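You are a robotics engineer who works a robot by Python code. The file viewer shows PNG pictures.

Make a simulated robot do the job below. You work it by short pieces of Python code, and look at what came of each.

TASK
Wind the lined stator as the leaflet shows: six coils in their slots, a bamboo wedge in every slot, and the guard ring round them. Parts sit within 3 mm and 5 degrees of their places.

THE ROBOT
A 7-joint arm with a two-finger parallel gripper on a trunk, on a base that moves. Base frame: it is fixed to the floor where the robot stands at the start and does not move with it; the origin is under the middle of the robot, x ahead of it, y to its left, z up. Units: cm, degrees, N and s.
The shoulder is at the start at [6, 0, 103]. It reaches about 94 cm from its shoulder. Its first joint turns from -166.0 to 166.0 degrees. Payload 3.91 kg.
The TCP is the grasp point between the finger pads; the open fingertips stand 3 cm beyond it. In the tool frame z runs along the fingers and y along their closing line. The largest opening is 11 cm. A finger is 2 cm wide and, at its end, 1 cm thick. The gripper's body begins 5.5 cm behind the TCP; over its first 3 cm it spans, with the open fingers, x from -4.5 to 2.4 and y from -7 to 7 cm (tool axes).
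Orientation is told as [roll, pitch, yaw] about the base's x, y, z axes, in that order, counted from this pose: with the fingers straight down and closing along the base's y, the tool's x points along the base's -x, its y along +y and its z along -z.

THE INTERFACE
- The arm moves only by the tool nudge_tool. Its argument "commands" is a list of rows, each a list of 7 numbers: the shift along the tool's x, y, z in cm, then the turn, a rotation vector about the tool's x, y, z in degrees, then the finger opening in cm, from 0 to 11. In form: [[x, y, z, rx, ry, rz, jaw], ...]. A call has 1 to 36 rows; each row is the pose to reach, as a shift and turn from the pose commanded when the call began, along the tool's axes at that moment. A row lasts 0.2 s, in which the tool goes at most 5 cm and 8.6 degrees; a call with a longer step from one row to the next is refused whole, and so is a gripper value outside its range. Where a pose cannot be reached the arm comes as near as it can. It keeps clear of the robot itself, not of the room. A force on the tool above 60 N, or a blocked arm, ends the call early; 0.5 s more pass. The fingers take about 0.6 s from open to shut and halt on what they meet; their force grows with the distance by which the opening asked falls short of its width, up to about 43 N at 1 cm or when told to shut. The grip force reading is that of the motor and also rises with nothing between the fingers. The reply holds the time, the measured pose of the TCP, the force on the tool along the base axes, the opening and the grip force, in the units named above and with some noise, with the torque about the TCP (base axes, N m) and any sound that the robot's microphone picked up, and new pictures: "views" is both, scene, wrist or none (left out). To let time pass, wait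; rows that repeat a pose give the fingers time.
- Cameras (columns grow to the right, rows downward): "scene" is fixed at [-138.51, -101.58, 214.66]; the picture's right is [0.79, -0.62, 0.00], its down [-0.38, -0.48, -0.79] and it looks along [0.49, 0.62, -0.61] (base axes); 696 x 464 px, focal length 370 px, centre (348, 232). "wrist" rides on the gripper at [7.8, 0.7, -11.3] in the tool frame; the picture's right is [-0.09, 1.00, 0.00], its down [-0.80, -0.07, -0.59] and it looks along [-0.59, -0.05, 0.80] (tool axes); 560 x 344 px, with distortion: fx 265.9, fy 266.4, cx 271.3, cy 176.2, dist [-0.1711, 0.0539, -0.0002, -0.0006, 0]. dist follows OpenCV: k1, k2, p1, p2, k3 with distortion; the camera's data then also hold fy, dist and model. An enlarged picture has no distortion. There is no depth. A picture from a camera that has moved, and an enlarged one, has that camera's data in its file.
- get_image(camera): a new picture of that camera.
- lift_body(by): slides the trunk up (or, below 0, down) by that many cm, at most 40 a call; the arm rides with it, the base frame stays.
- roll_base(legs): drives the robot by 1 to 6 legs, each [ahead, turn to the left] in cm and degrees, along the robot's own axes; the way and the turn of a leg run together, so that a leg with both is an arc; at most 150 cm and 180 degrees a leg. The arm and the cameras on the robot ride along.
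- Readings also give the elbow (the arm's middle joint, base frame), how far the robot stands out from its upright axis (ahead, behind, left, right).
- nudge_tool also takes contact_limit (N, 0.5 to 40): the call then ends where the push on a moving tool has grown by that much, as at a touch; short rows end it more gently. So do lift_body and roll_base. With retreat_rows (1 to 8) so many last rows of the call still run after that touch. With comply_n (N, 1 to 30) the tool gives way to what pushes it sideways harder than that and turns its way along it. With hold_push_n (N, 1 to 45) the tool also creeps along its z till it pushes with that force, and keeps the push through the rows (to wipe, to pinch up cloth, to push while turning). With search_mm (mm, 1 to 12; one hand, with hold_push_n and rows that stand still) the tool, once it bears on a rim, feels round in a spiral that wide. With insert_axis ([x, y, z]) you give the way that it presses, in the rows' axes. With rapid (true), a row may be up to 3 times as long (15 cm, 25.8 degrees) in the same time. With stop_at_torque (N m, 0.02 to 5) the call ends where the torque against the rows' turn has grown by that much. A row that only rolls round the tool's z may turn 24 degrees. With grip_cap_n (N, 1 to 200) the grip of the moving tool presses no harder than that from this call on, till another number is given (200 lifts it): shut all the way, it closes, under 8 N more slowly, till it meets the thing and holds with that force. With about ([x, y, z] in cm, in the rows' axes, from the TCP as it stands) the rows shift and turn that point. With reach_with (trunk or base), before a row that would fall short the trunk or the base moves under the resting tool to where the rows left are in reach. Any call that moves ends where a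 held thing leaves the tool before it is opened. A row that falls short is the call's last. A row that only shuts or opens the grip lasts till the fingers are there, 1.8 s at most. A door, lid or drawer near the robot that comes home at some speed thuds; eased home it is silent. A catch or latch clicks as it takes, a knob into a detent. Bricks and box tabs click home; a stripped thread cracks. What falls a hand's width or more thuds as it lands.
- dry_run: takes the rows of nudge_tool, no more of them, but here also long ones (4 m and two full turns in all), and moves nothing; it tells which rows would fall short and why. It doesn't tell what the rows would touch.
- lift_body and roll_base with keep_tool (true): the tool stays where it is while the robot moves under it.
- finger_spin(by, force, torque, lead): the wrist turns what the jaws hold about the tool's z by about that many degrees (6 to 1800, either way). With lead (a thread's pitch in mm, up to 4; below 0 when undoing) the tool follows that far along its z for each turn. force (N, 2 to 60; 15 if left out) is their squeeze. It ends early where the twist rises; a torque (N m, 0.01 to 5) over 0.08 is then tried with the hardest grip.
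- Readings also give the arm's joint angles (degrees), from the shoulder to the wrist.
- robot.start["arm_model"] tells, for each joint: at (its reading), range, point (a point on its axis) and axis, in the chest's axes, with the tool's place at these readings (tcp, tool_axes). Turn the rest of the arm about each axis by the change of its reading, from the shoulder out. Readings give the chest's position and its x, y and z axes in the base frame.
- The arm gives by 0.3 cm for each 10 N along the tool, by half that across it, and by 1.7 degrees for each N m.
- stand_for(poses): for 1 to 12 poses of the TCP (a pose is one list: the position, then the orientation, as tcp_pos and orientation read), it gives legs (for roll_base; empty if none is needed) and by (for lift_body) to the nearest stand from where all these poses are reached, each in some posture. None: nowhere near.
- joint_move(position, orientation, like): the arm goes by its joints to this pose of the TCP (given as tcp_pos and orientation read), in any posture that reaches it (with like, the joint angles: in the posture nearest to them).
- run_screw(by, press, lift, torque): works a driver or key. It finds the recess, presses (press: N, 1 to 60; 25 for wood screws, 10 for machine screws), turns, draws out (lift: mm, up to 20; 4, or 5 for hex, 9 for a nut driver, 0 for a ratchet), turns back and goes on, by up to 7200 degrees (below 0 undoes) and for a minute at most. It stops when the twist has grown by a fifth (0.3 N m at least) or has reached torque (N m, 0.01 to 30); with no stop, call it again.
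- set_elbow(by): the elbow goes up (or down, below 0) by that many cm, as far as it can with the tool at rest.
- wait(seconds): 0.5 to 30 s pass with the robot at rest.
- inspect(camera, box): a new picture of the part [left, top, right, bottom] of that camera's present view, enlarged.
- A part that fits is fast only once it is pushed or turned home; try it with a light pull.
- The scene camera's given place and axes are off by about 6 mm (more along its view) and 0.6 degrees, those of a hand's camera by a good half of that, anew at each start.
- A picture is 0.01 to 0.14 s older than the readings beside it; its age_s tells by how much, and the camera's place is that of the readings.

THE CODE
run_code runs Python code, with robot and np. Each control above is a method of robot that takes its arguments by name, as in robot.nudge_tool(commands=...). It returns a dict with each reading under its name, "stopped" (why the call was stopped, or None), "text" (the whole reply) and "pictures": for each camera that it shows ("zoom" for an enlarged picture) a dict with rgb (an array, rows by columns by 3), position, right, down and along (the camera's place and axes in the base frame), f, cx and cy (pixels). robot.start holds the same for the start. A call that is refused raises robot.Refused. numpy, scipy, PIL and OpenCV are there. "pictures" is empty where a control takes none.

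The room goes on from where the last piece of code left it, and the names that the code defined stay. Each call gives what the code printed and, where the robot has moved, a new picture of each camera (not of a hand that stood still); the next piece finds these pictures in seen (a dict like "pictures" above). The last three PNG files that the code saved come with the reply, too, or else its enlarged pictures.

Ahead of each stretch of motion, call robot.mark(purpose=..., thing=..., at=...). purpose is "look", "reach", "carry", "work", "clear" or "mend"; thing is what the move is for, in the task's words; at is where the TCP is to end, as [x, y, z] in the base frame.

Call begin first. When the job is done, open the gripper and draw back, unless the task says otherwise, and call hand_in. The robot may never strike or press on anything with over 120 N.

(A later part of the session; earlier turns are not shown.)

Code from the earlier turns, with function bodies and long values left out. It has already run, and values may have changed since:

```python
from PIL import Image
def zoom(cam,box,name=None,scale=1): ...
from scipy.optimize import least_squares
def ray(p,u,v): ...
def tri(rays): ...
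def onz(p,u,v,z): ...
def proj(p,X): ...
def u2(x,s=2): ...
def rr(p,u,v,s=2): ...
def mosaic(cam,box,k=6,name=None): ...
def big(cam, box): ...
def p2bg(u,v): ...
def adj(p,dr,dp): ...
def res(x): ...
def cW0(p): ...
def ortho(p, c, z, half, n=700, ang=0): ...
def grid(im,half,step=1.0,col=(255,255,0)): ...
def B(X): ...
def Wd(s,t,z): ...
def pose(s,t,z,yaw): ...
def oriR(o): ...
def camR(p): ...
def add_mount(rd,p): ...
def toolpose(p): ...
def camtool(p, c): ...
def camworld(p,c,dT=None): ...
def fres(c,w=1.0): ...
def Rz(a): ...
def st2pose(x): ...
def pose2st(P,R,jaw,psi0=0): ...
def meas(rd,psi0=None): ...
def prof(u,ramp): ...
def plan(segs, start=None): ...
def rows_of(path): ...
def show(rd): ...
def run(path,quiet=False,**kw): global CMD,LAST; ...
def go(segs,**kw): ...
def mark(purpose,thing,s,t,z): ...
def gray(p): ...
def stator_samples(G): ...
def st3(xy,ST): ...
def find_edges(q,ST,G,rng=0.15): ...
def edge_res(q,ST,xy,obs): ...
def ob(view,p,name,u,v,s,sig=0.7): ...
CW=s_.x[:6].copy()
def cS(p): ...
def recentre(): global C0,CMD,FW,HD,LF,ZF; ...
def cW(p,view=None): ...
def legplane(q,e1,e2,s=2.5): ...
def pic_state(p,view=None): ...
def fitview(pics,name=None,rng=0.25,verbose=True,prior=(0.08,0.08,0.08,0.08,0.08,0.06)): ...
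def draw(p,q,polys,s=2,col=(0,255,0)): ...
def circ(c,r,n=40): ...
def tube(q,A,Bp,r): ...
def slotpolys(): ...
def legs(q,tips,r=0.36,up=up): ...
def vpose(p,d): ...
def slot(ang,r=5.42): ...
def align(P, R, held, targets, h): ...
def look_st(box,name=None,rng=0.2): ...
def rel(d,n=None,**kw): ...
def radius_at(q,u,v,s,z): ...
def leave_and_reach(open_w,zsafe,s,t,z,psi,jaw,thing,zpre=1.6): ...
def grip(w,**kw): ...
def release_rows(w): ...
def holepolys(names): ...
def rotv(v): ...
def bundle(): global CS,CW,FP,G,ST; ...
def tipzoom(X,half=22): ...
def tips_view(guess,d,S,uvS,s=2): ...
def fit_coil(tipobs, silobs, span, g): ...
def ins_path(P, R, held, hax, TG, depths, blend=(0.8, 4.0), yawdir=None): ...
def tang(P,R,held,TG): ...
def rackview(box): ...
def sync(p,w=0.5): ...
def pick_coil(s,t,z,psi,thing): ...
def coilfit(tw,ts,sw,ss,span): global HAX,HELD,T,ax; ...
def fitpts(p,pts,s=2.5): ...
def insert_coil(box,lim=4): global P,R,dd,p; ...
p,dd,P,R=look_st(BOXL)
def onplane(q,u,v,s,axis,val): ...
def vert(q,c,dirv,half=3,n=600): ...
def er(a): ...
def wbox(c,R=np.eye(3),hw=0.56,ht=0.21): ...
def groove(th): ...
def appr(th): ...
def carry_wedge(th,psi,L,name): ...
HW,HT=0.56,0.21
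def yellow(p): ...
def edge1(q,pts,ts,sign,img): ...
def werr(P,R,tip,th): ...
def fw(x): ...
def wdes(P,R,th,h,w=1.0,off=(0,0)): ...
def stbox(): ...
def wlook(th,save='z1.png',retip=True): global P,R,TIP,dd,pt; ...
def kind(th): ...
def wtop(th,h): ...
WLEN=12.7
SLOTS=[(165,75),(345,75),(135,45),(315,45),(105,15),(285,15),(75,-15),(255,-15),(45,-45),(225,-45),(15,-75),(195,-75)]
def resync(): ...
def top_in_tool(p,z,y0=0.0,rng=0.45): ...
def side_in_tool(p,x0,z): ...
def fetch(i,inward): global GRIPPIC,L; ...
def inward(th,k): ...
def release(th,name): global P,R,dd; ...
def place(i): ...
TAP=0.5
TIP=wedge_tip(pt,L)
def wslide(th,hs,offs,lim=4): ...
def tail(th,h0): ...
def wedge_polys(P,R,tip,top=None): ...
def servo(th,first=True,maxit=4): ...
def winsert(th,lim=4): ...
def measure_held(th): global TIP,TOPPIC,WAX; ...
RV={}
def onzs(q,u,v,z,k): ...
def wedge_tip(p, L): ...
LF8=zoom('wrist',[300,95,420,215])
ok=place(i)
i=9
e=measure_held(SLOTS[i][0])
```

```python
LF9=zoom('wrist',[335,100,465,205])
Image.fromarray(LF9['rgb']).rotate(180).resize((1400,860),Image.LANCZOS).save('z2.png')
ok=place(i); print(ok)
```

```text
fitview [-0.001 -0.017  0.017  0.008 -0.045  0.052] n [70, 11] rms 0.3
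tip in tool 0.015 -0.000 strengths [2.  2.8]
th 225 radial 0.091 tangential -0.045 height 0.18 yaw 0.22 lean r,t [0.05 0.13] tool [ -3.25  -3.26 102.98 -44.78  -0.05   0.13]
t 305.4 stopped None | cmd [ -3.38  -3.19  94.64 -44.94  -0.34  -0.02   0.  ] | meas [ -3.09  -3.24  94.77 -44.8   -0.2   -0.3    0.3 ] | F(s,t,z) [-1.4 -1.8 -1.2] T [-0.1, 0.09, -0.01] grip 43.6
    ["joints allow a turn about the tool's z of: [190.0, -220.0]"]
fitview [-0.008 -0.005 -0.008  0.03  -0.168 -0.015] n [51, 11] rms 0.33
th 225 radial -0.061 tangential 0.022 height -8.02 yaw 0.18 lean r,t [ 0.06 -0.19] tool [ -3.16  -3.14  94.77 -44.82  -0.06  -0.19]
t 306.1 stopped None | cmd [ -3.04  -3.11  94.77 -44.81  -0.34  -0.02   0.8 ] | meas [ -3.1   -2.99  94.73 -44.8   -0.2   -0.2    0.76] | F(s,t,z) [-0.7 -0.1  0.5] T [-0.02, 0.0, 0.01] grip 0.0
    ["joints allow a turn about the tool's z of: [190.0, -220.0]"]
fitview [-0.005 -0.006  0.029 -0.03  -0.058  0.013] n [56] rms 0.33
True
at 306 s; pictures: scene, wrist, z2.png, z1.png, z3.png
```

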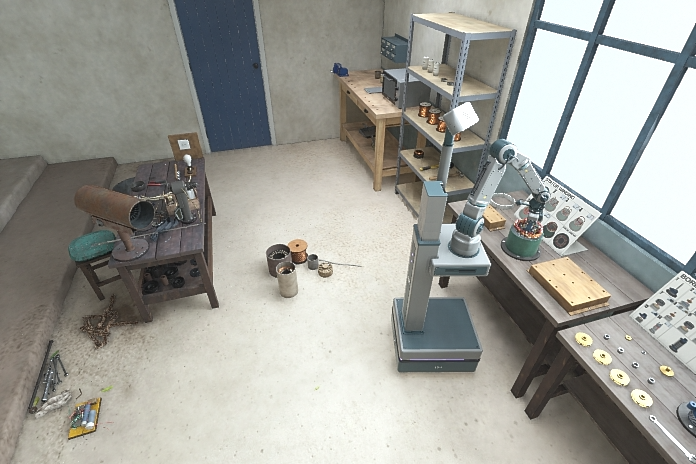

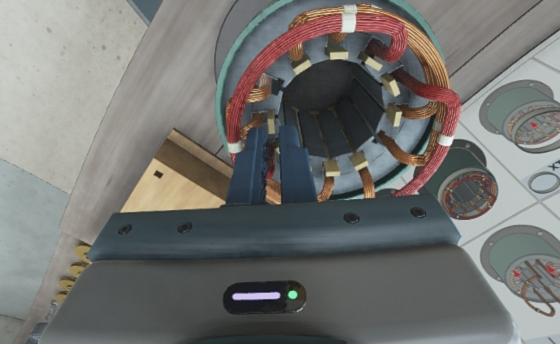

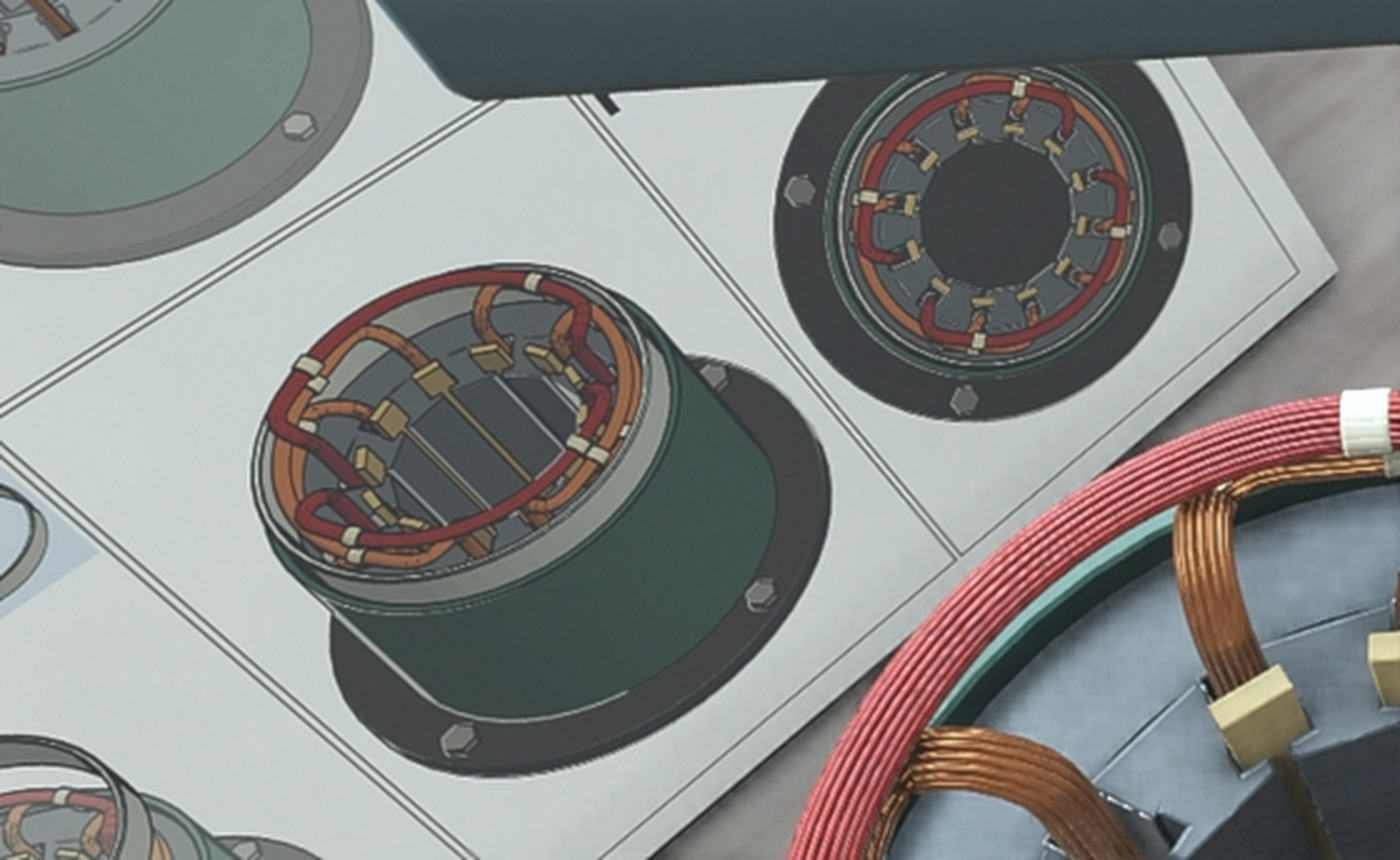

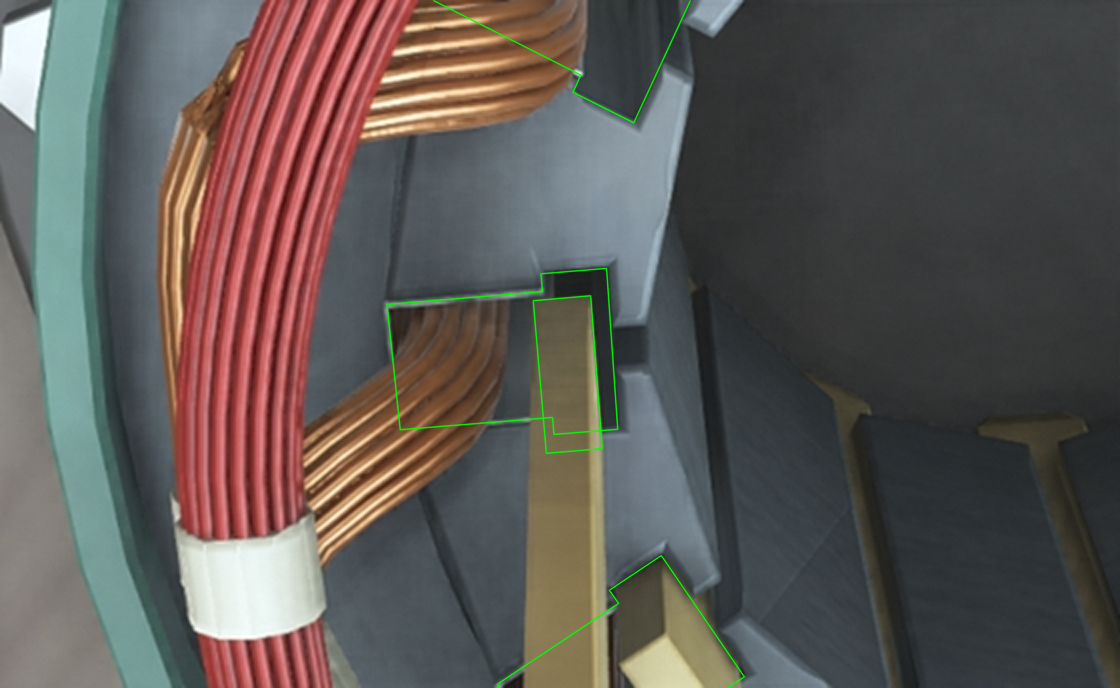

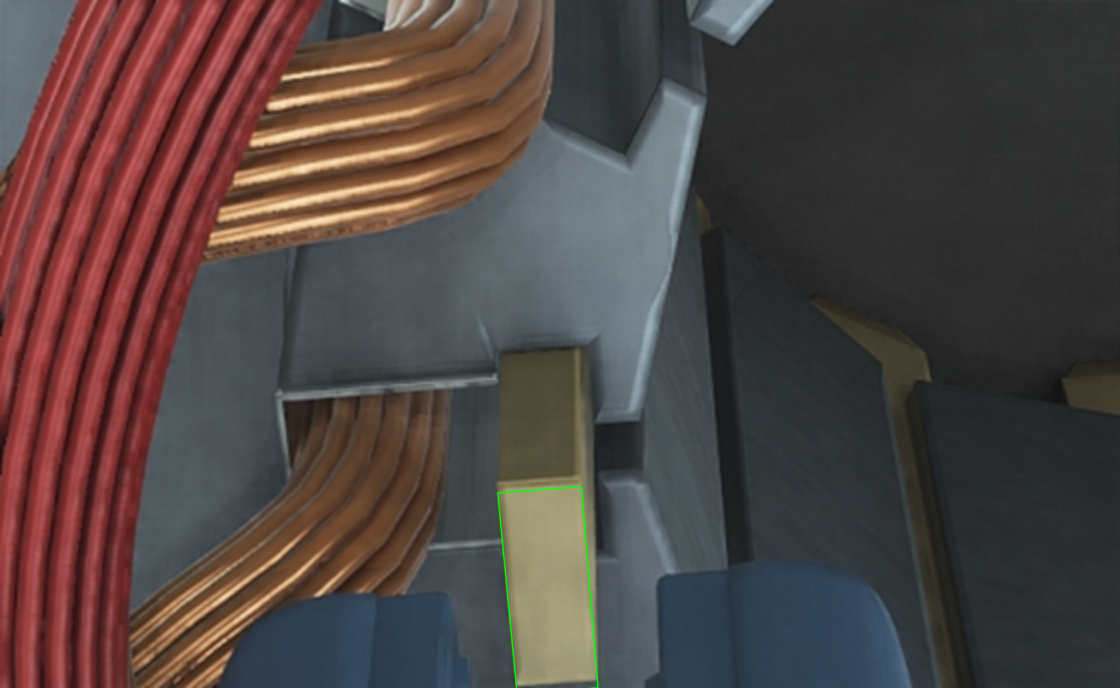

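```python
def ringpics(key):
    full=robot.get_image(camera='wrist')['pictures']['wrist']
    uv=proj(full,np.vstack([circ(Wd(18.5,44.5,75.7),8.5),circ(Wd(18.5,44.5,78.7),8.5)]))
    box=[int(max(0,uv[:,0].min()-4)),int(max(0,uv[:,1].min()-4)),int(min(560,uv[:,0].max()+4)),int(min(344,uv[:,1].max()+4))]
    RV[key]=dict(full=full,d=np.zeros(6),m=meas(LAST))
    if box[2]-box[0]>20 and box[3]-box[1]>20: RV[key]['ring']=zoom('wrist',box)
    print('ring box',box)
_grip=grip
def grip(w,**kw):
    rd=_grip(w,**kw)
    if HOOK: ringpics(HOOK)
    return rd
HOOK='f'
i=10
resync(); fetch(i, inward(SLOTS[i-1][0],0.15)); HOOK=None; e=measure_held(SLOTS[i][0]); print(e)
if 'ring' in RV['f']: Image.fromarray(RV['f']['ring']['rgb']).resize((1120,688)).save('z3.png')
```

```text
t 311.2 stopped None | cmd [ -5.53  43.48  91.22 -90.     0.     0.     2.  ] | meas [ -5.39  43.43  90.98 -90.1   -0.1   -0.2    2.06] | F(s,t,z) [-0.   0.1 -0.4] T [0.04, 0.01, -0.01] grip 0.0
    ["joints allow a turn about the tool's z of: [70.0, -350.0]"]
at the rack: top in tool 0.14 0.06; by picture s,t -5.59 43.35; by reading -5.39 43.43
t 311.8 stopped None | cmd [ -5.53  43.39  91.03 -90.1    0.     0.     0.  ] | meas [ -5.36  43.48  90.98 -90.1   -0.2   -0.3    0.27] | F(s,t,z) [-0.8  0.4 -0.2] T [0.0, -0.01, 0.0] grip 42.8
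    ['mean force: [-0.05, 0.12, 0.21]', "joints allow a turn about the tool's z of: [70.0, -350.0]"]
ring box [417, 0, 560, 147]
L 14.664 [90.98 91.09 90.98 91.09]
t 317.4 stopped None | cmd [  4.18   1.03 104.04 -75.     0.     0.     0.  ] | meas [  4.32   1.18 104.32 -75.1   -0.2   -0.1    0.27] | F(s,t,z) [-0.1 -0.1  0.5] T [-0.02, -0.01, 0.01] grip 42.7
    ["joints allow a turn about the tool's z of: [150.0, -250.0]"]
tip in tool 0.065 0.025 strengths [2.5 3.7]
top x 0.070 (2.0) tilt 0.02
fitview [0.015 0.02  0.018 0.039 0.121 0.041] n [69, 17] rms 0.36
tip in tool 0.065 0.025 strengths [2.6 3.8]
th 15 radial 0.098 tangential 0.111 height 1.60 yaw -0.15 lean r,t [-0.02  0.11] tool [  4.39   1.25 104.34 -75.15  -0.02  -0.08]
[ 0.098  0.111  1.596 -0.155]
at 317 s; pictures: scene, wrist, z2.png, z1.png, z3.png
```

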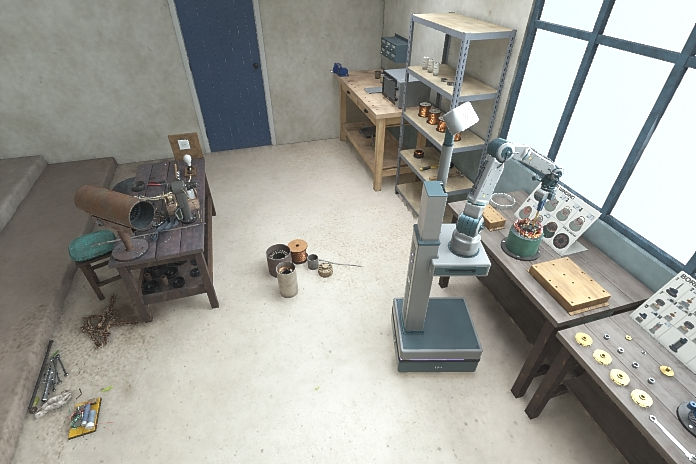

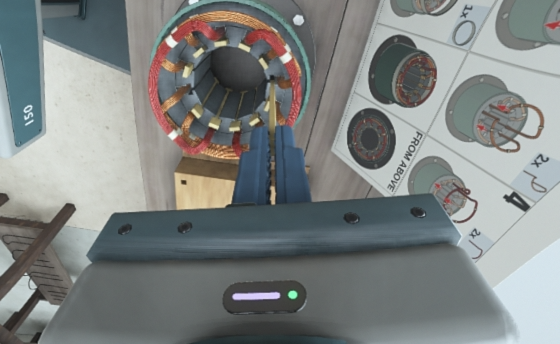

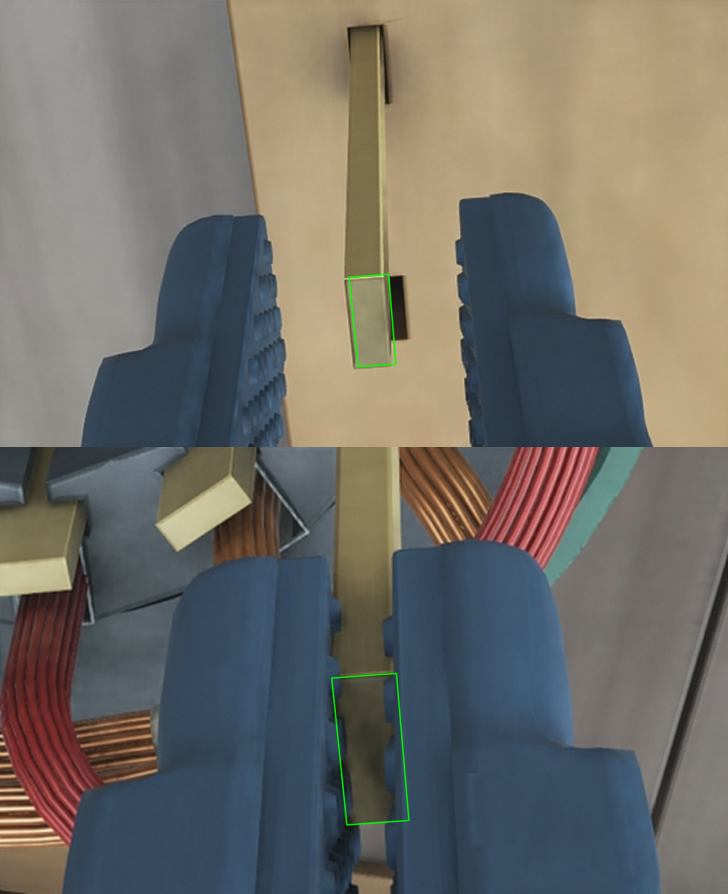

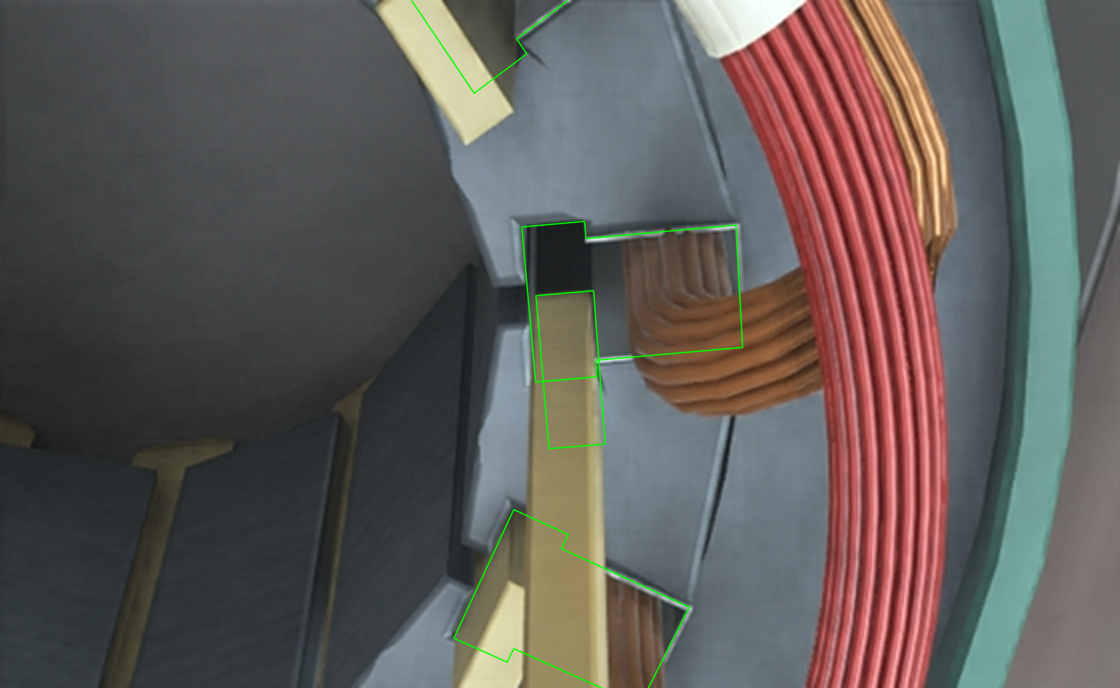

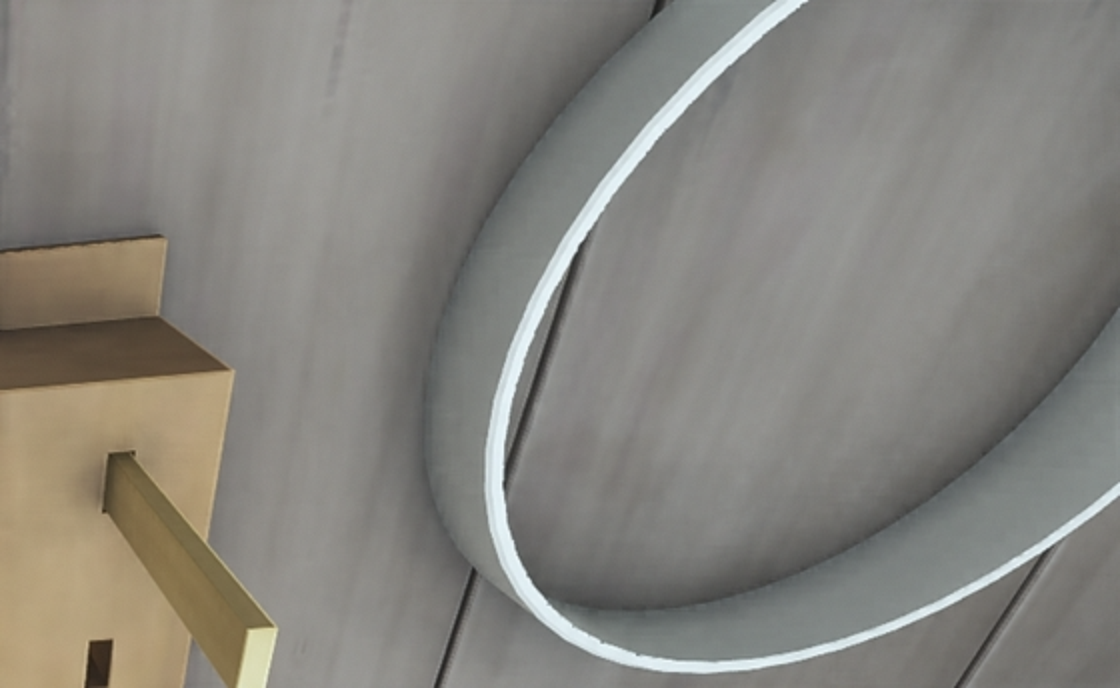

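```python
ST11=dict(p=zoom('wrist',stbox()),d=dd.copy())
ok=place(i); print(ok)
```

```text
fitview [ 0.007  0.015  0.001 -0.026  0.089 -0.009] n [72, 10] rms 0.35
tip in tool 0.065 0.015 strengths [2.4 3.1]
th 15 radial -0.082 tangential -0.221 height 0.28 yaw -0.22 lean r,t [0.   0.09] tool [  4.32   0.88 103.03 -75.22   0.    -0.07]
fitview [ 0.009  0.023  0.025 -0.105  0.045 -0.023] n [58, 9] rms 0.38
tip in tool 0.065 0.010 strengths [2.6 3.2]
th 15 radial 0.014 tangential -0.024 height 0.19 yaw -0.17 lean r,t [-0.13  0.17] tool [  4.33   1.11 102.93 -75.17  -0.13  -0.14]
t 323.7 stopped None | cmd [  4.27   1.07  94.42 -74.68   0.15   0.28   0.  ] | meas [  4.44   1.01  94.64 -74.8    0.    -0.1    0.27] | F(s,t,z) [ 1.7 -0.4  0.4] T [-0.07, -0.07, 0.02] grip 43.2
    ["joints allow a turn about the tool's z of: [150.0, -310.0]"]
fitview [-0.008  0.014 -0.008 -0.14   0.009  0.043] n [27] rms 0.34
th 15 radial -0.044 tangential 0.054 height -8.08 yaw 0.39 lean r,t [0.05 0.03] tool [  4.31   1.14  94.66 -74.61   0.05  -0.01]
t 324.5 stopped None | cmd [  4.26   1.05  94.65 -74.7    0.15   0.28   0.8 ] | meas [  4.19   1.25  94.71 -74.7    0.5    0.2    0.82] | F(s,t,z) [-0.2  0.7  0. ] T [0.04, 0.01, 0.03] grip 0.1
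    ["joints allow a turn about the tool's z of: [150.0, -310.0]"]
fitview [-0.008  0.011 -0.013 -0.046  0.019  0.027] n [32] rms 0.3
True
at 325 s; pictures: scene, wrist, z1.png, z3.png
```

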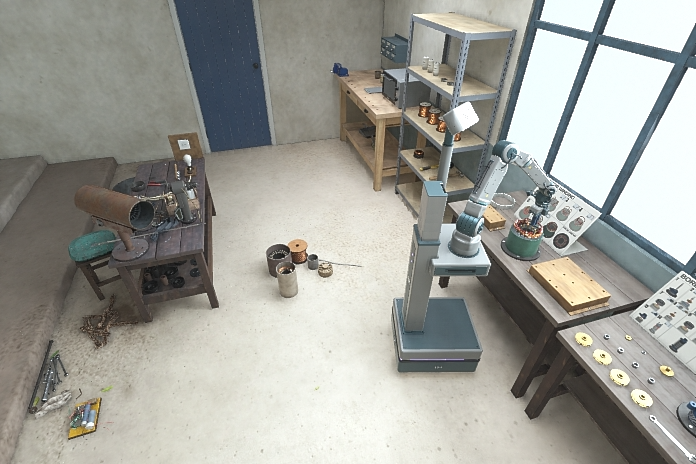

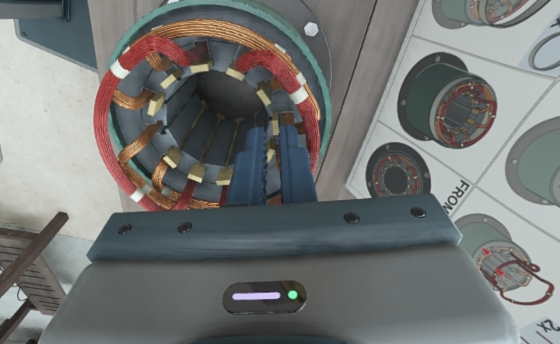

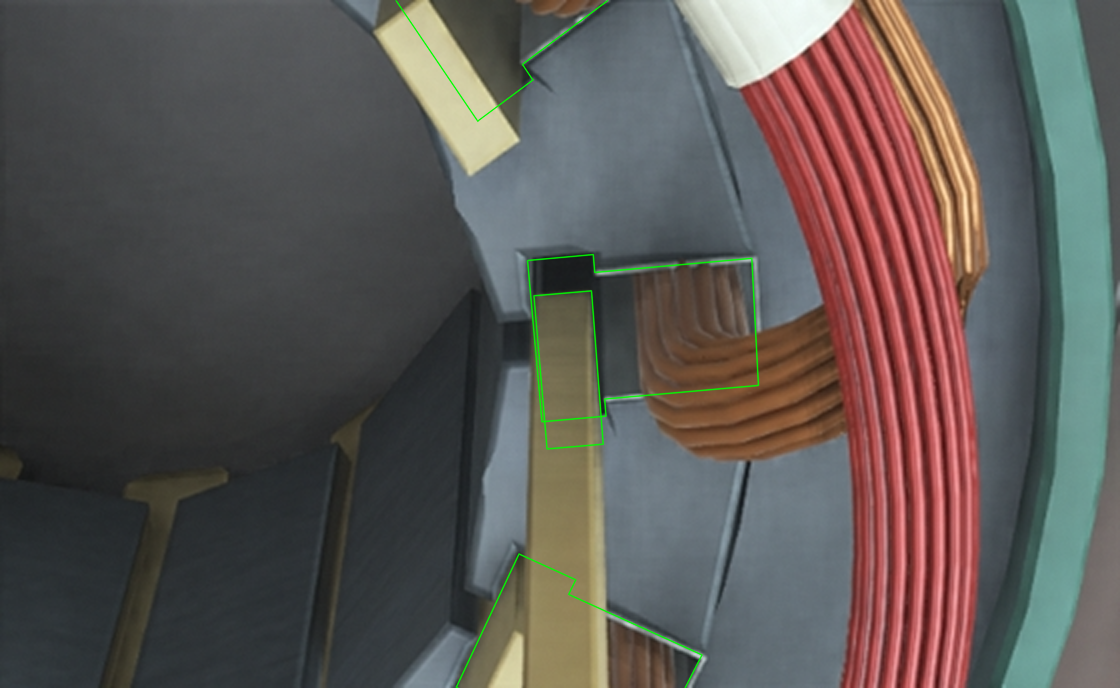

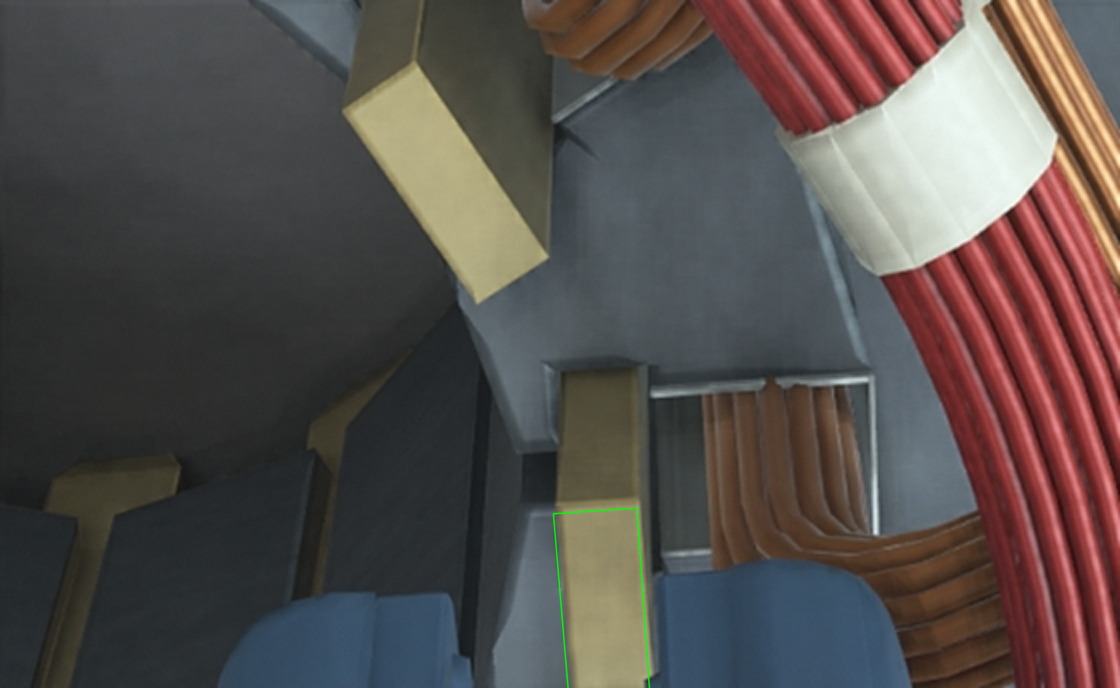

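```python
HOOK='g'
i=11
resync(); fetch(i, inward(SLOTS[i-1][0],0.15)); HOOK=None; e=measure_held(SLOTS[i][0]); print(e)
if 'ring' in RV['g']: Image.fromarray(RV['g']['ring']['rgb']).resize((1120,688)).save('z3.png')
```

```text
t 329.2 stopped None | cmd [  1.48  43.48  91.22 -90.     0.     0.     2.  ] | meas [  1.55  43.21  90.93 -90.2    0.1   -0.1    2.  ] | F(s,t,z) [0.3 0.1 0.4] T [-0.02, -0.01, -0.03] grip 0.0
    ["joints allow a turn about the tool's z of: [70.0, -340.0]"]
at the rack: top in tool 0.29 0.01; by picture s,t 1.47 43.19; by reading 1.55 43.21
t 330.3 stopped None | cmd [  1.48  43.48  90.92 -90.2    0.     0.     0.  ] | meas [  1.63  43.55  90.99 -90.2    0.1   -0.2    0.31] | F(s,t,z) [ 0.   0.8 -0.6] T [-0.02, 0.01, -0.02] grip 43.4
    ['mean force: [-0.13, 0.27, -0.36]', "joints allow a turn about the tool's z of: [70.0, -340.0]"]
ring box [351, 0, 560, 152]
L 14.547 [90.93 90.91 90.87 90.99 90.88]
t 335.9 stopped None | cmd [ -4.18  -1.03 103.92 -75.     0.     0.     0.  ] | meas [ -3.97  -0.95 104.17 -74.5    0.2   -0.2    0.31] | F(s,t,z) [ 0.2  0.4 -0.2] T [0.01, 0.0, 0.01] grip 42.3
    ["joints allow a turn about the tool's z of: [100.0, -240.0]"]
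tip in tool -0.045 0.020 strengths [3.6 4.3]
top x 0.050 (1.1) tilt 0.45
fitview [-0.011  0.017  0.022 -0.182 -0.07   0.021] n [54, 17] rms 0.26
tip in tool -0.045 0.020 strengths [3.6 4.3]
th 195 radial -0.433 tangential -0.149 height 1.59 yaw 0.31 lean r,t [-0.2  -0.49] tool [ -3.95  -0.85 104.21 -74.69   0.2   -0.04]
[-0.433 -0.149  1.587  0.311]
at 336 s; pictures: scene, wrist, z2.png, z1.png, z3.png
```

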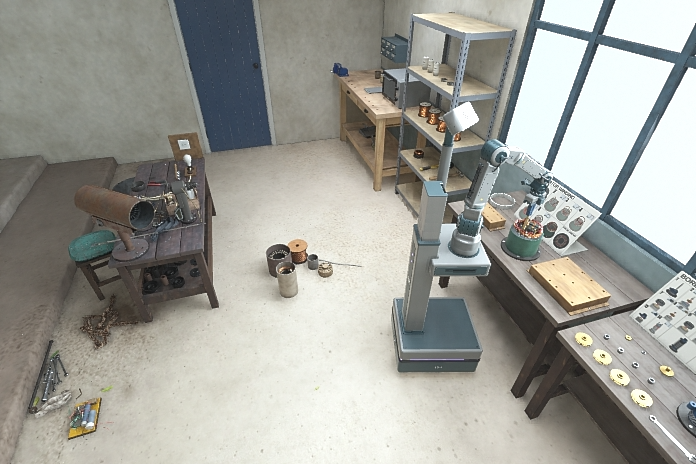

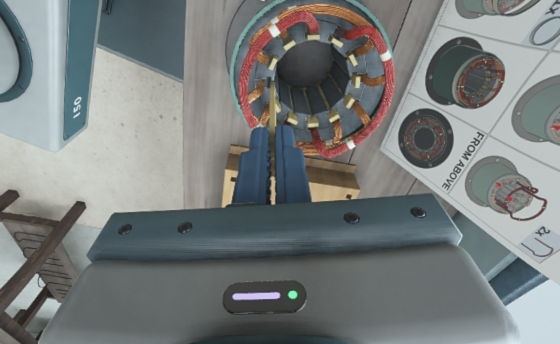

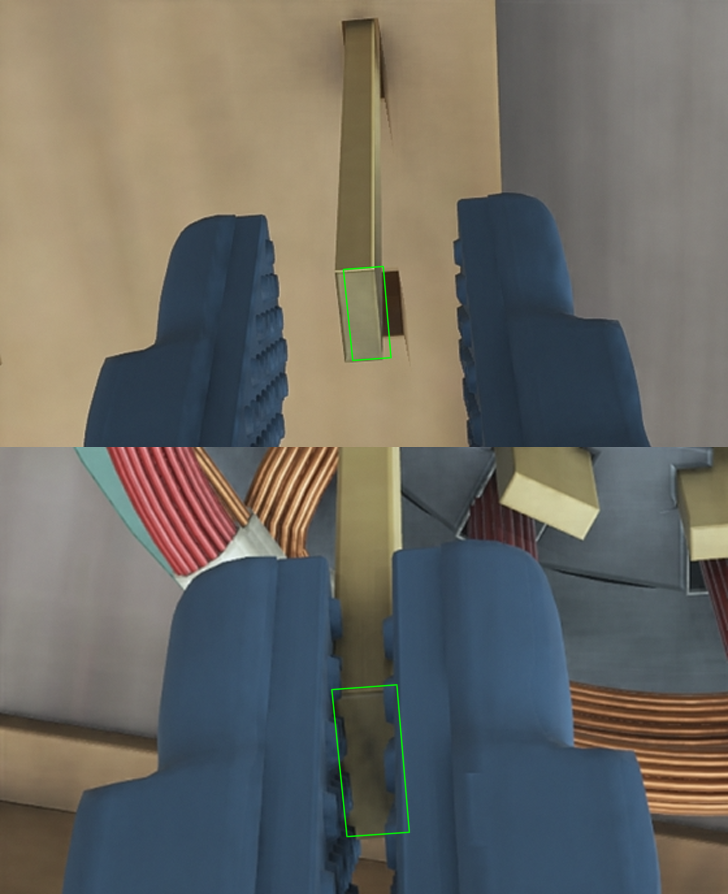

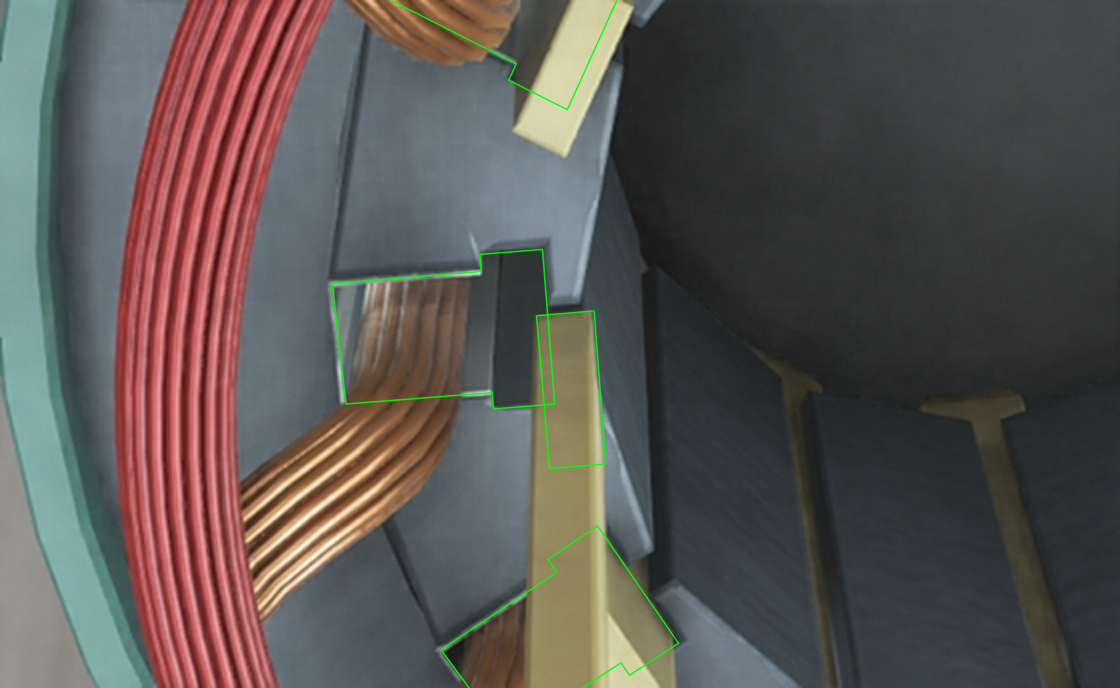

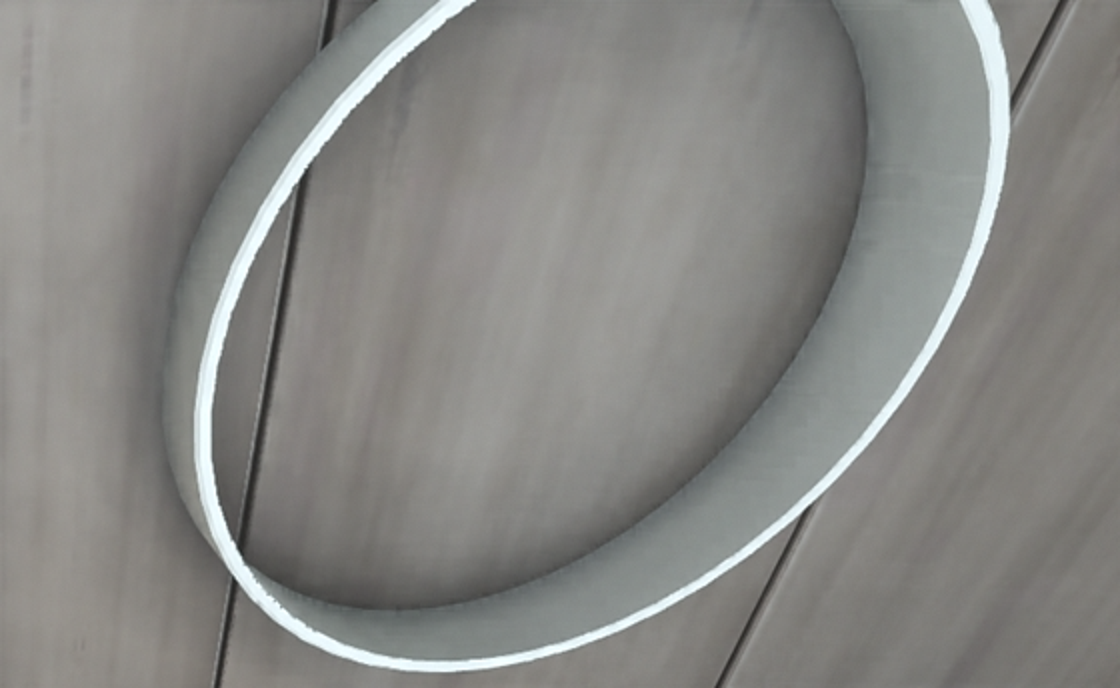

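```python
ST12=dict(p=zoom('wrist',stbox()),d=dd.copy())
WAX=np.array([(0.0-TIP[0])/(WLEN-TAP),0,-1]);WAX/=np.linalg.norm(WAX)
ok=place(i); print(ok)
```

```text
fitview [-0.001  0.004  0.007  0.047 -0.038 -0.027] n [24, 15] rms 0.28
tip in tool -0.045 0.025 strengths [3.1 3.2]
th 195 radial 0.024 tangential 0.132 height 0.25 yaw -0.25 lean r,t [-0.22 -0.26] tool [ -4.32  -1.23 102.88 -75.25   0.22  -0.05]
fitview [ 0.007  0.014  0.006 -0.068  0.106 -0.012] n [42, 14] rms 0.27
tip in tool -0.045 0.025 strengths [3.2 3. ]
th 195 radial 0.069 tangential -0.080 height 0.10 yaw -0.14 lean r,t [0.07 0.09] tool [ -4.47  -1.15 102.72 -75.14  -0.06   0.3 ]
t 342.4 stopped None | cmd [ -4.58  -1.3   94.55 -75.17  -0.13   0.16   0.  ] | meas [ -4.48  -1.3   94.74 -75.1   -0.1    0.     0.31] | F(s,t,z) [ 0.6  0.9 -0.2] T [0.05, -0.06, 0.02] grip 43.1
    ["joints allow a turn about the tool's z of: [160.0, -250.0]"]
fitview [ 0.    -0.001 -0.001 -0.016  0.058 -0.006] n [16] rms 0.27
th 195 radial -0.009 tangential 0.049 height -7.89 yaw -0.12 lean r,t [-0.02  0.02] tool [ -4.34  -1.23  94.74 -75.12   0.02   0.23]
t 343.0 stopped None | cmd [ -4.3   -1.23  94.74 -75.11  -0.13   0.16   0.8 ] | meas [ -4.25  -1.33  94.79 -75.1   -0.1    0.     0.78] | F(s,t,z) [0.2 0.3 0.2] T [-0.01, 0.04, 0.02] grip 0.0
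    ["joints allow a turn about the tool's z of: [160.0, -250.0]"]
fitview [-0.003  0.     0.005 -0.013 -0.025  0.003] n [16] rms 0.32
True
at 343 s; pictures: scene, wrist, z1.png, z3.png
```

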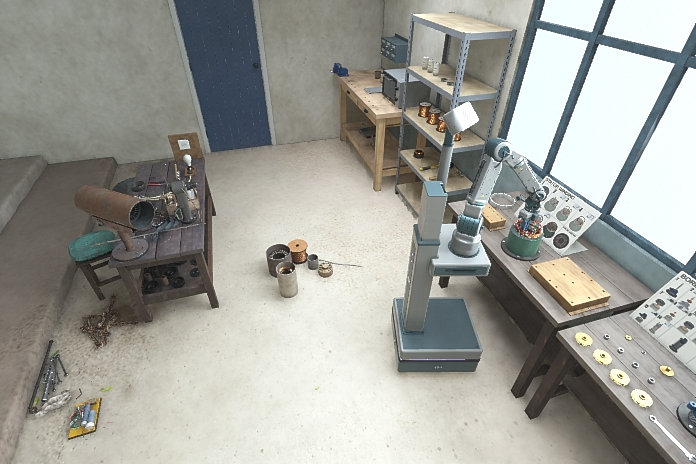

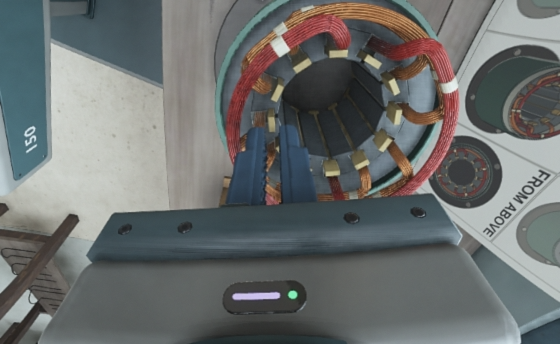

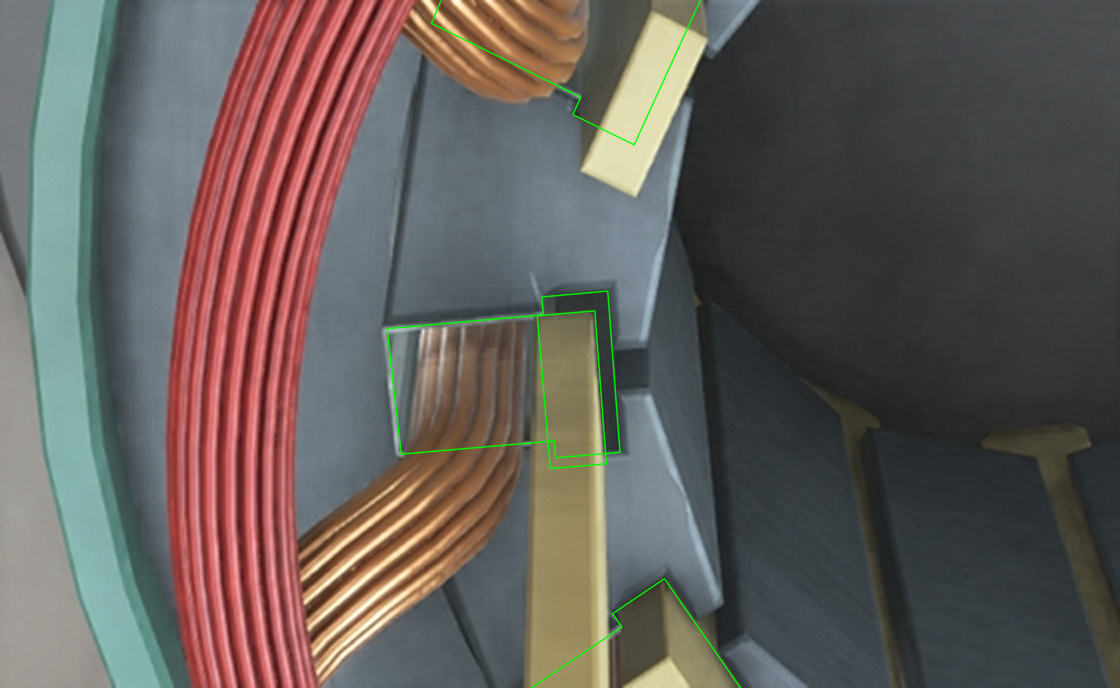

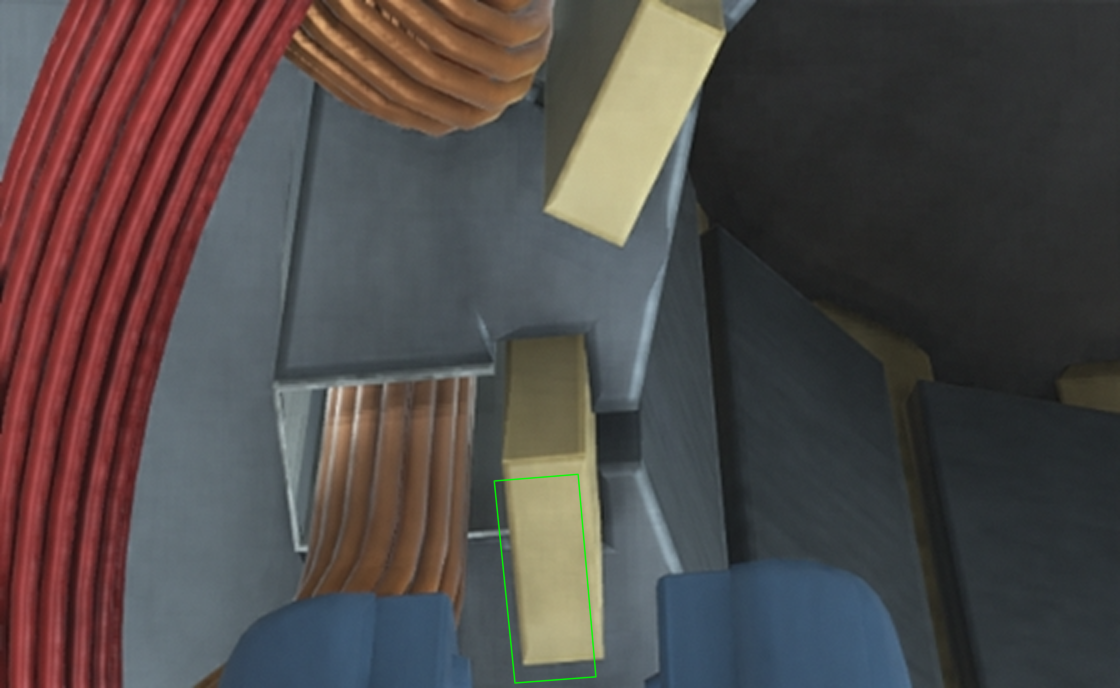

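```python
from scipy.ndimage import map_coordinates, gaussian_filter
def brightpts(p,thr=215):
    g=p['rgb'].astype(float).min(2);m=g>thr
    return m
def ringrays(key):
    p=RV[key]['ring'];q=camworld(p,CW,RV[key]['d']);m=brightpts(p)
    v,u=np.nonzero(m)
    d=((u-q['cx'])/q['f'])[:,None]*q['right']+((v-q['cy'])/q['f'])[:,None]*q['down']+q['along']
    return np.array(q['position']),d
keys=['a','b','c','d','e','f','g']
RR={k:ringrays(k) for k in keys}
def rho(x,k):
    o,d=RR[k];X=o+d*((x[3]-o[2])/d[:,2])[:,None];return np.hypot(*(X[:,:2]-Wd(x[0],x[1],0)[:2]).T)-x[2]
x=np.array([18.5,44.5,7.7,78.3])
for it,lim in enumerate([1.5,0.6,0.35,0.3]):
    sel={k:np.abs(rho(x,k))<lim for k in keys}
    so=least_squares(lambda x:np.concatenate([rho(x,k)[sel[k]]/np.sqrt(max(1,sel[k].sum())) for k in keys]),x);x=so.x
    print(x.round(3),{k:(int(sel[k].sum()),rho(x,k)[sel[k]].std().round(3)) for k in keys})
for k in keys:
    s2=least_squares(lambda y:rho(np.r_[y,x[3]],k)[sel[k]],x[:3]);r=s2.fun
    print(k,s2.x.round(3),'width',(np.percentile(r,97)-np.percentile(r,3)).round(3), (r.std()*np.sqrt(12)).round(3))
RG=x.copy()
ims=[]
for k in ['c','g']:
    p=RV[k]['ring'];q=camworld(p,CW,RV[k]['d'])
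    ims.append(draw(p,q,[circ(Wd(x[0],x[1],x[3]),x[2]+d_,120) for d_ in(-0.1,0.1)]+[circ(Wd(x[0],x[1],75.7),x[2]+d_,120) for d_ in(-0.1,0.1)],2))
Image.fromarray(ims[0]).save('z1.png');Image.fromarray(ims[1]).save('z2.png')
```

```text
[18.274 44.231  7.817 78.842] {'a': (622, np.float64(0.058)), 'b': (2352, np.float64(0.108)), 'c': (2482, np.float64(0.125)), 'd': (3823, np.float64(0.155)), 'e': (1933, np.float64(0.125)), 'f': (2982, np.float64(0.121)), 'g': (5698, np.float64(0.115))}
[18.274 44.231  7.817 78.842] {'a': (622, np.float64(0.058)), 'b': (2352, np.float64(0.108)), 'c': (2482, np.float64(0.125)), 'd': (3823, np.float64(0.155)), 'e': (1933, np.float64(0.125)), 'f': (2982, np.float64(0.121)), 'g': (5698, np.float64(0.115))}
[18.274 44.231  7.817 78.843] {'a': (622, np.float64(0.058)), 'b': (2352, np.float64(0.108)), 'c': (2482, np.float64(0.124)), 'd': (3791, np.float64(0.152)), 'e': (1933, np.float64(0.126)), 'f': (2982, np.float64(0.121)), 'g': (5698, np.float64(0.115))}
[18.272 44.23   7.814 78.846] {'a': (622, np.float64(0.057)), 'b': (2352, np.float64(0.107)), 'c': (2482, np.float64(0.123)), 'd': (3631, np.float64(0.144)), 'e': (1928, np.float64(0.125)), 'f': (2980, np.float64(0.12)), 'g': (5692, np.float64(0.115))}
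a [18.217 44.266  7.775] width 0.184 0.18
b [18.28  44.281  7.86 ] width 0.35 0.349
c [18.235 44.351  7.823] width 0.331 0.302
d [18.176 44.126  7.796] width 0.354 0.364
e [18.17  44.158  7.805] width 0.332 0.324
f [18.444 44.236  7.819] width 0.296 0.263
g [18.361 44.28   7.778] width 0.293 0.299
at 343 s; pictures: z1.png, z2.png
```

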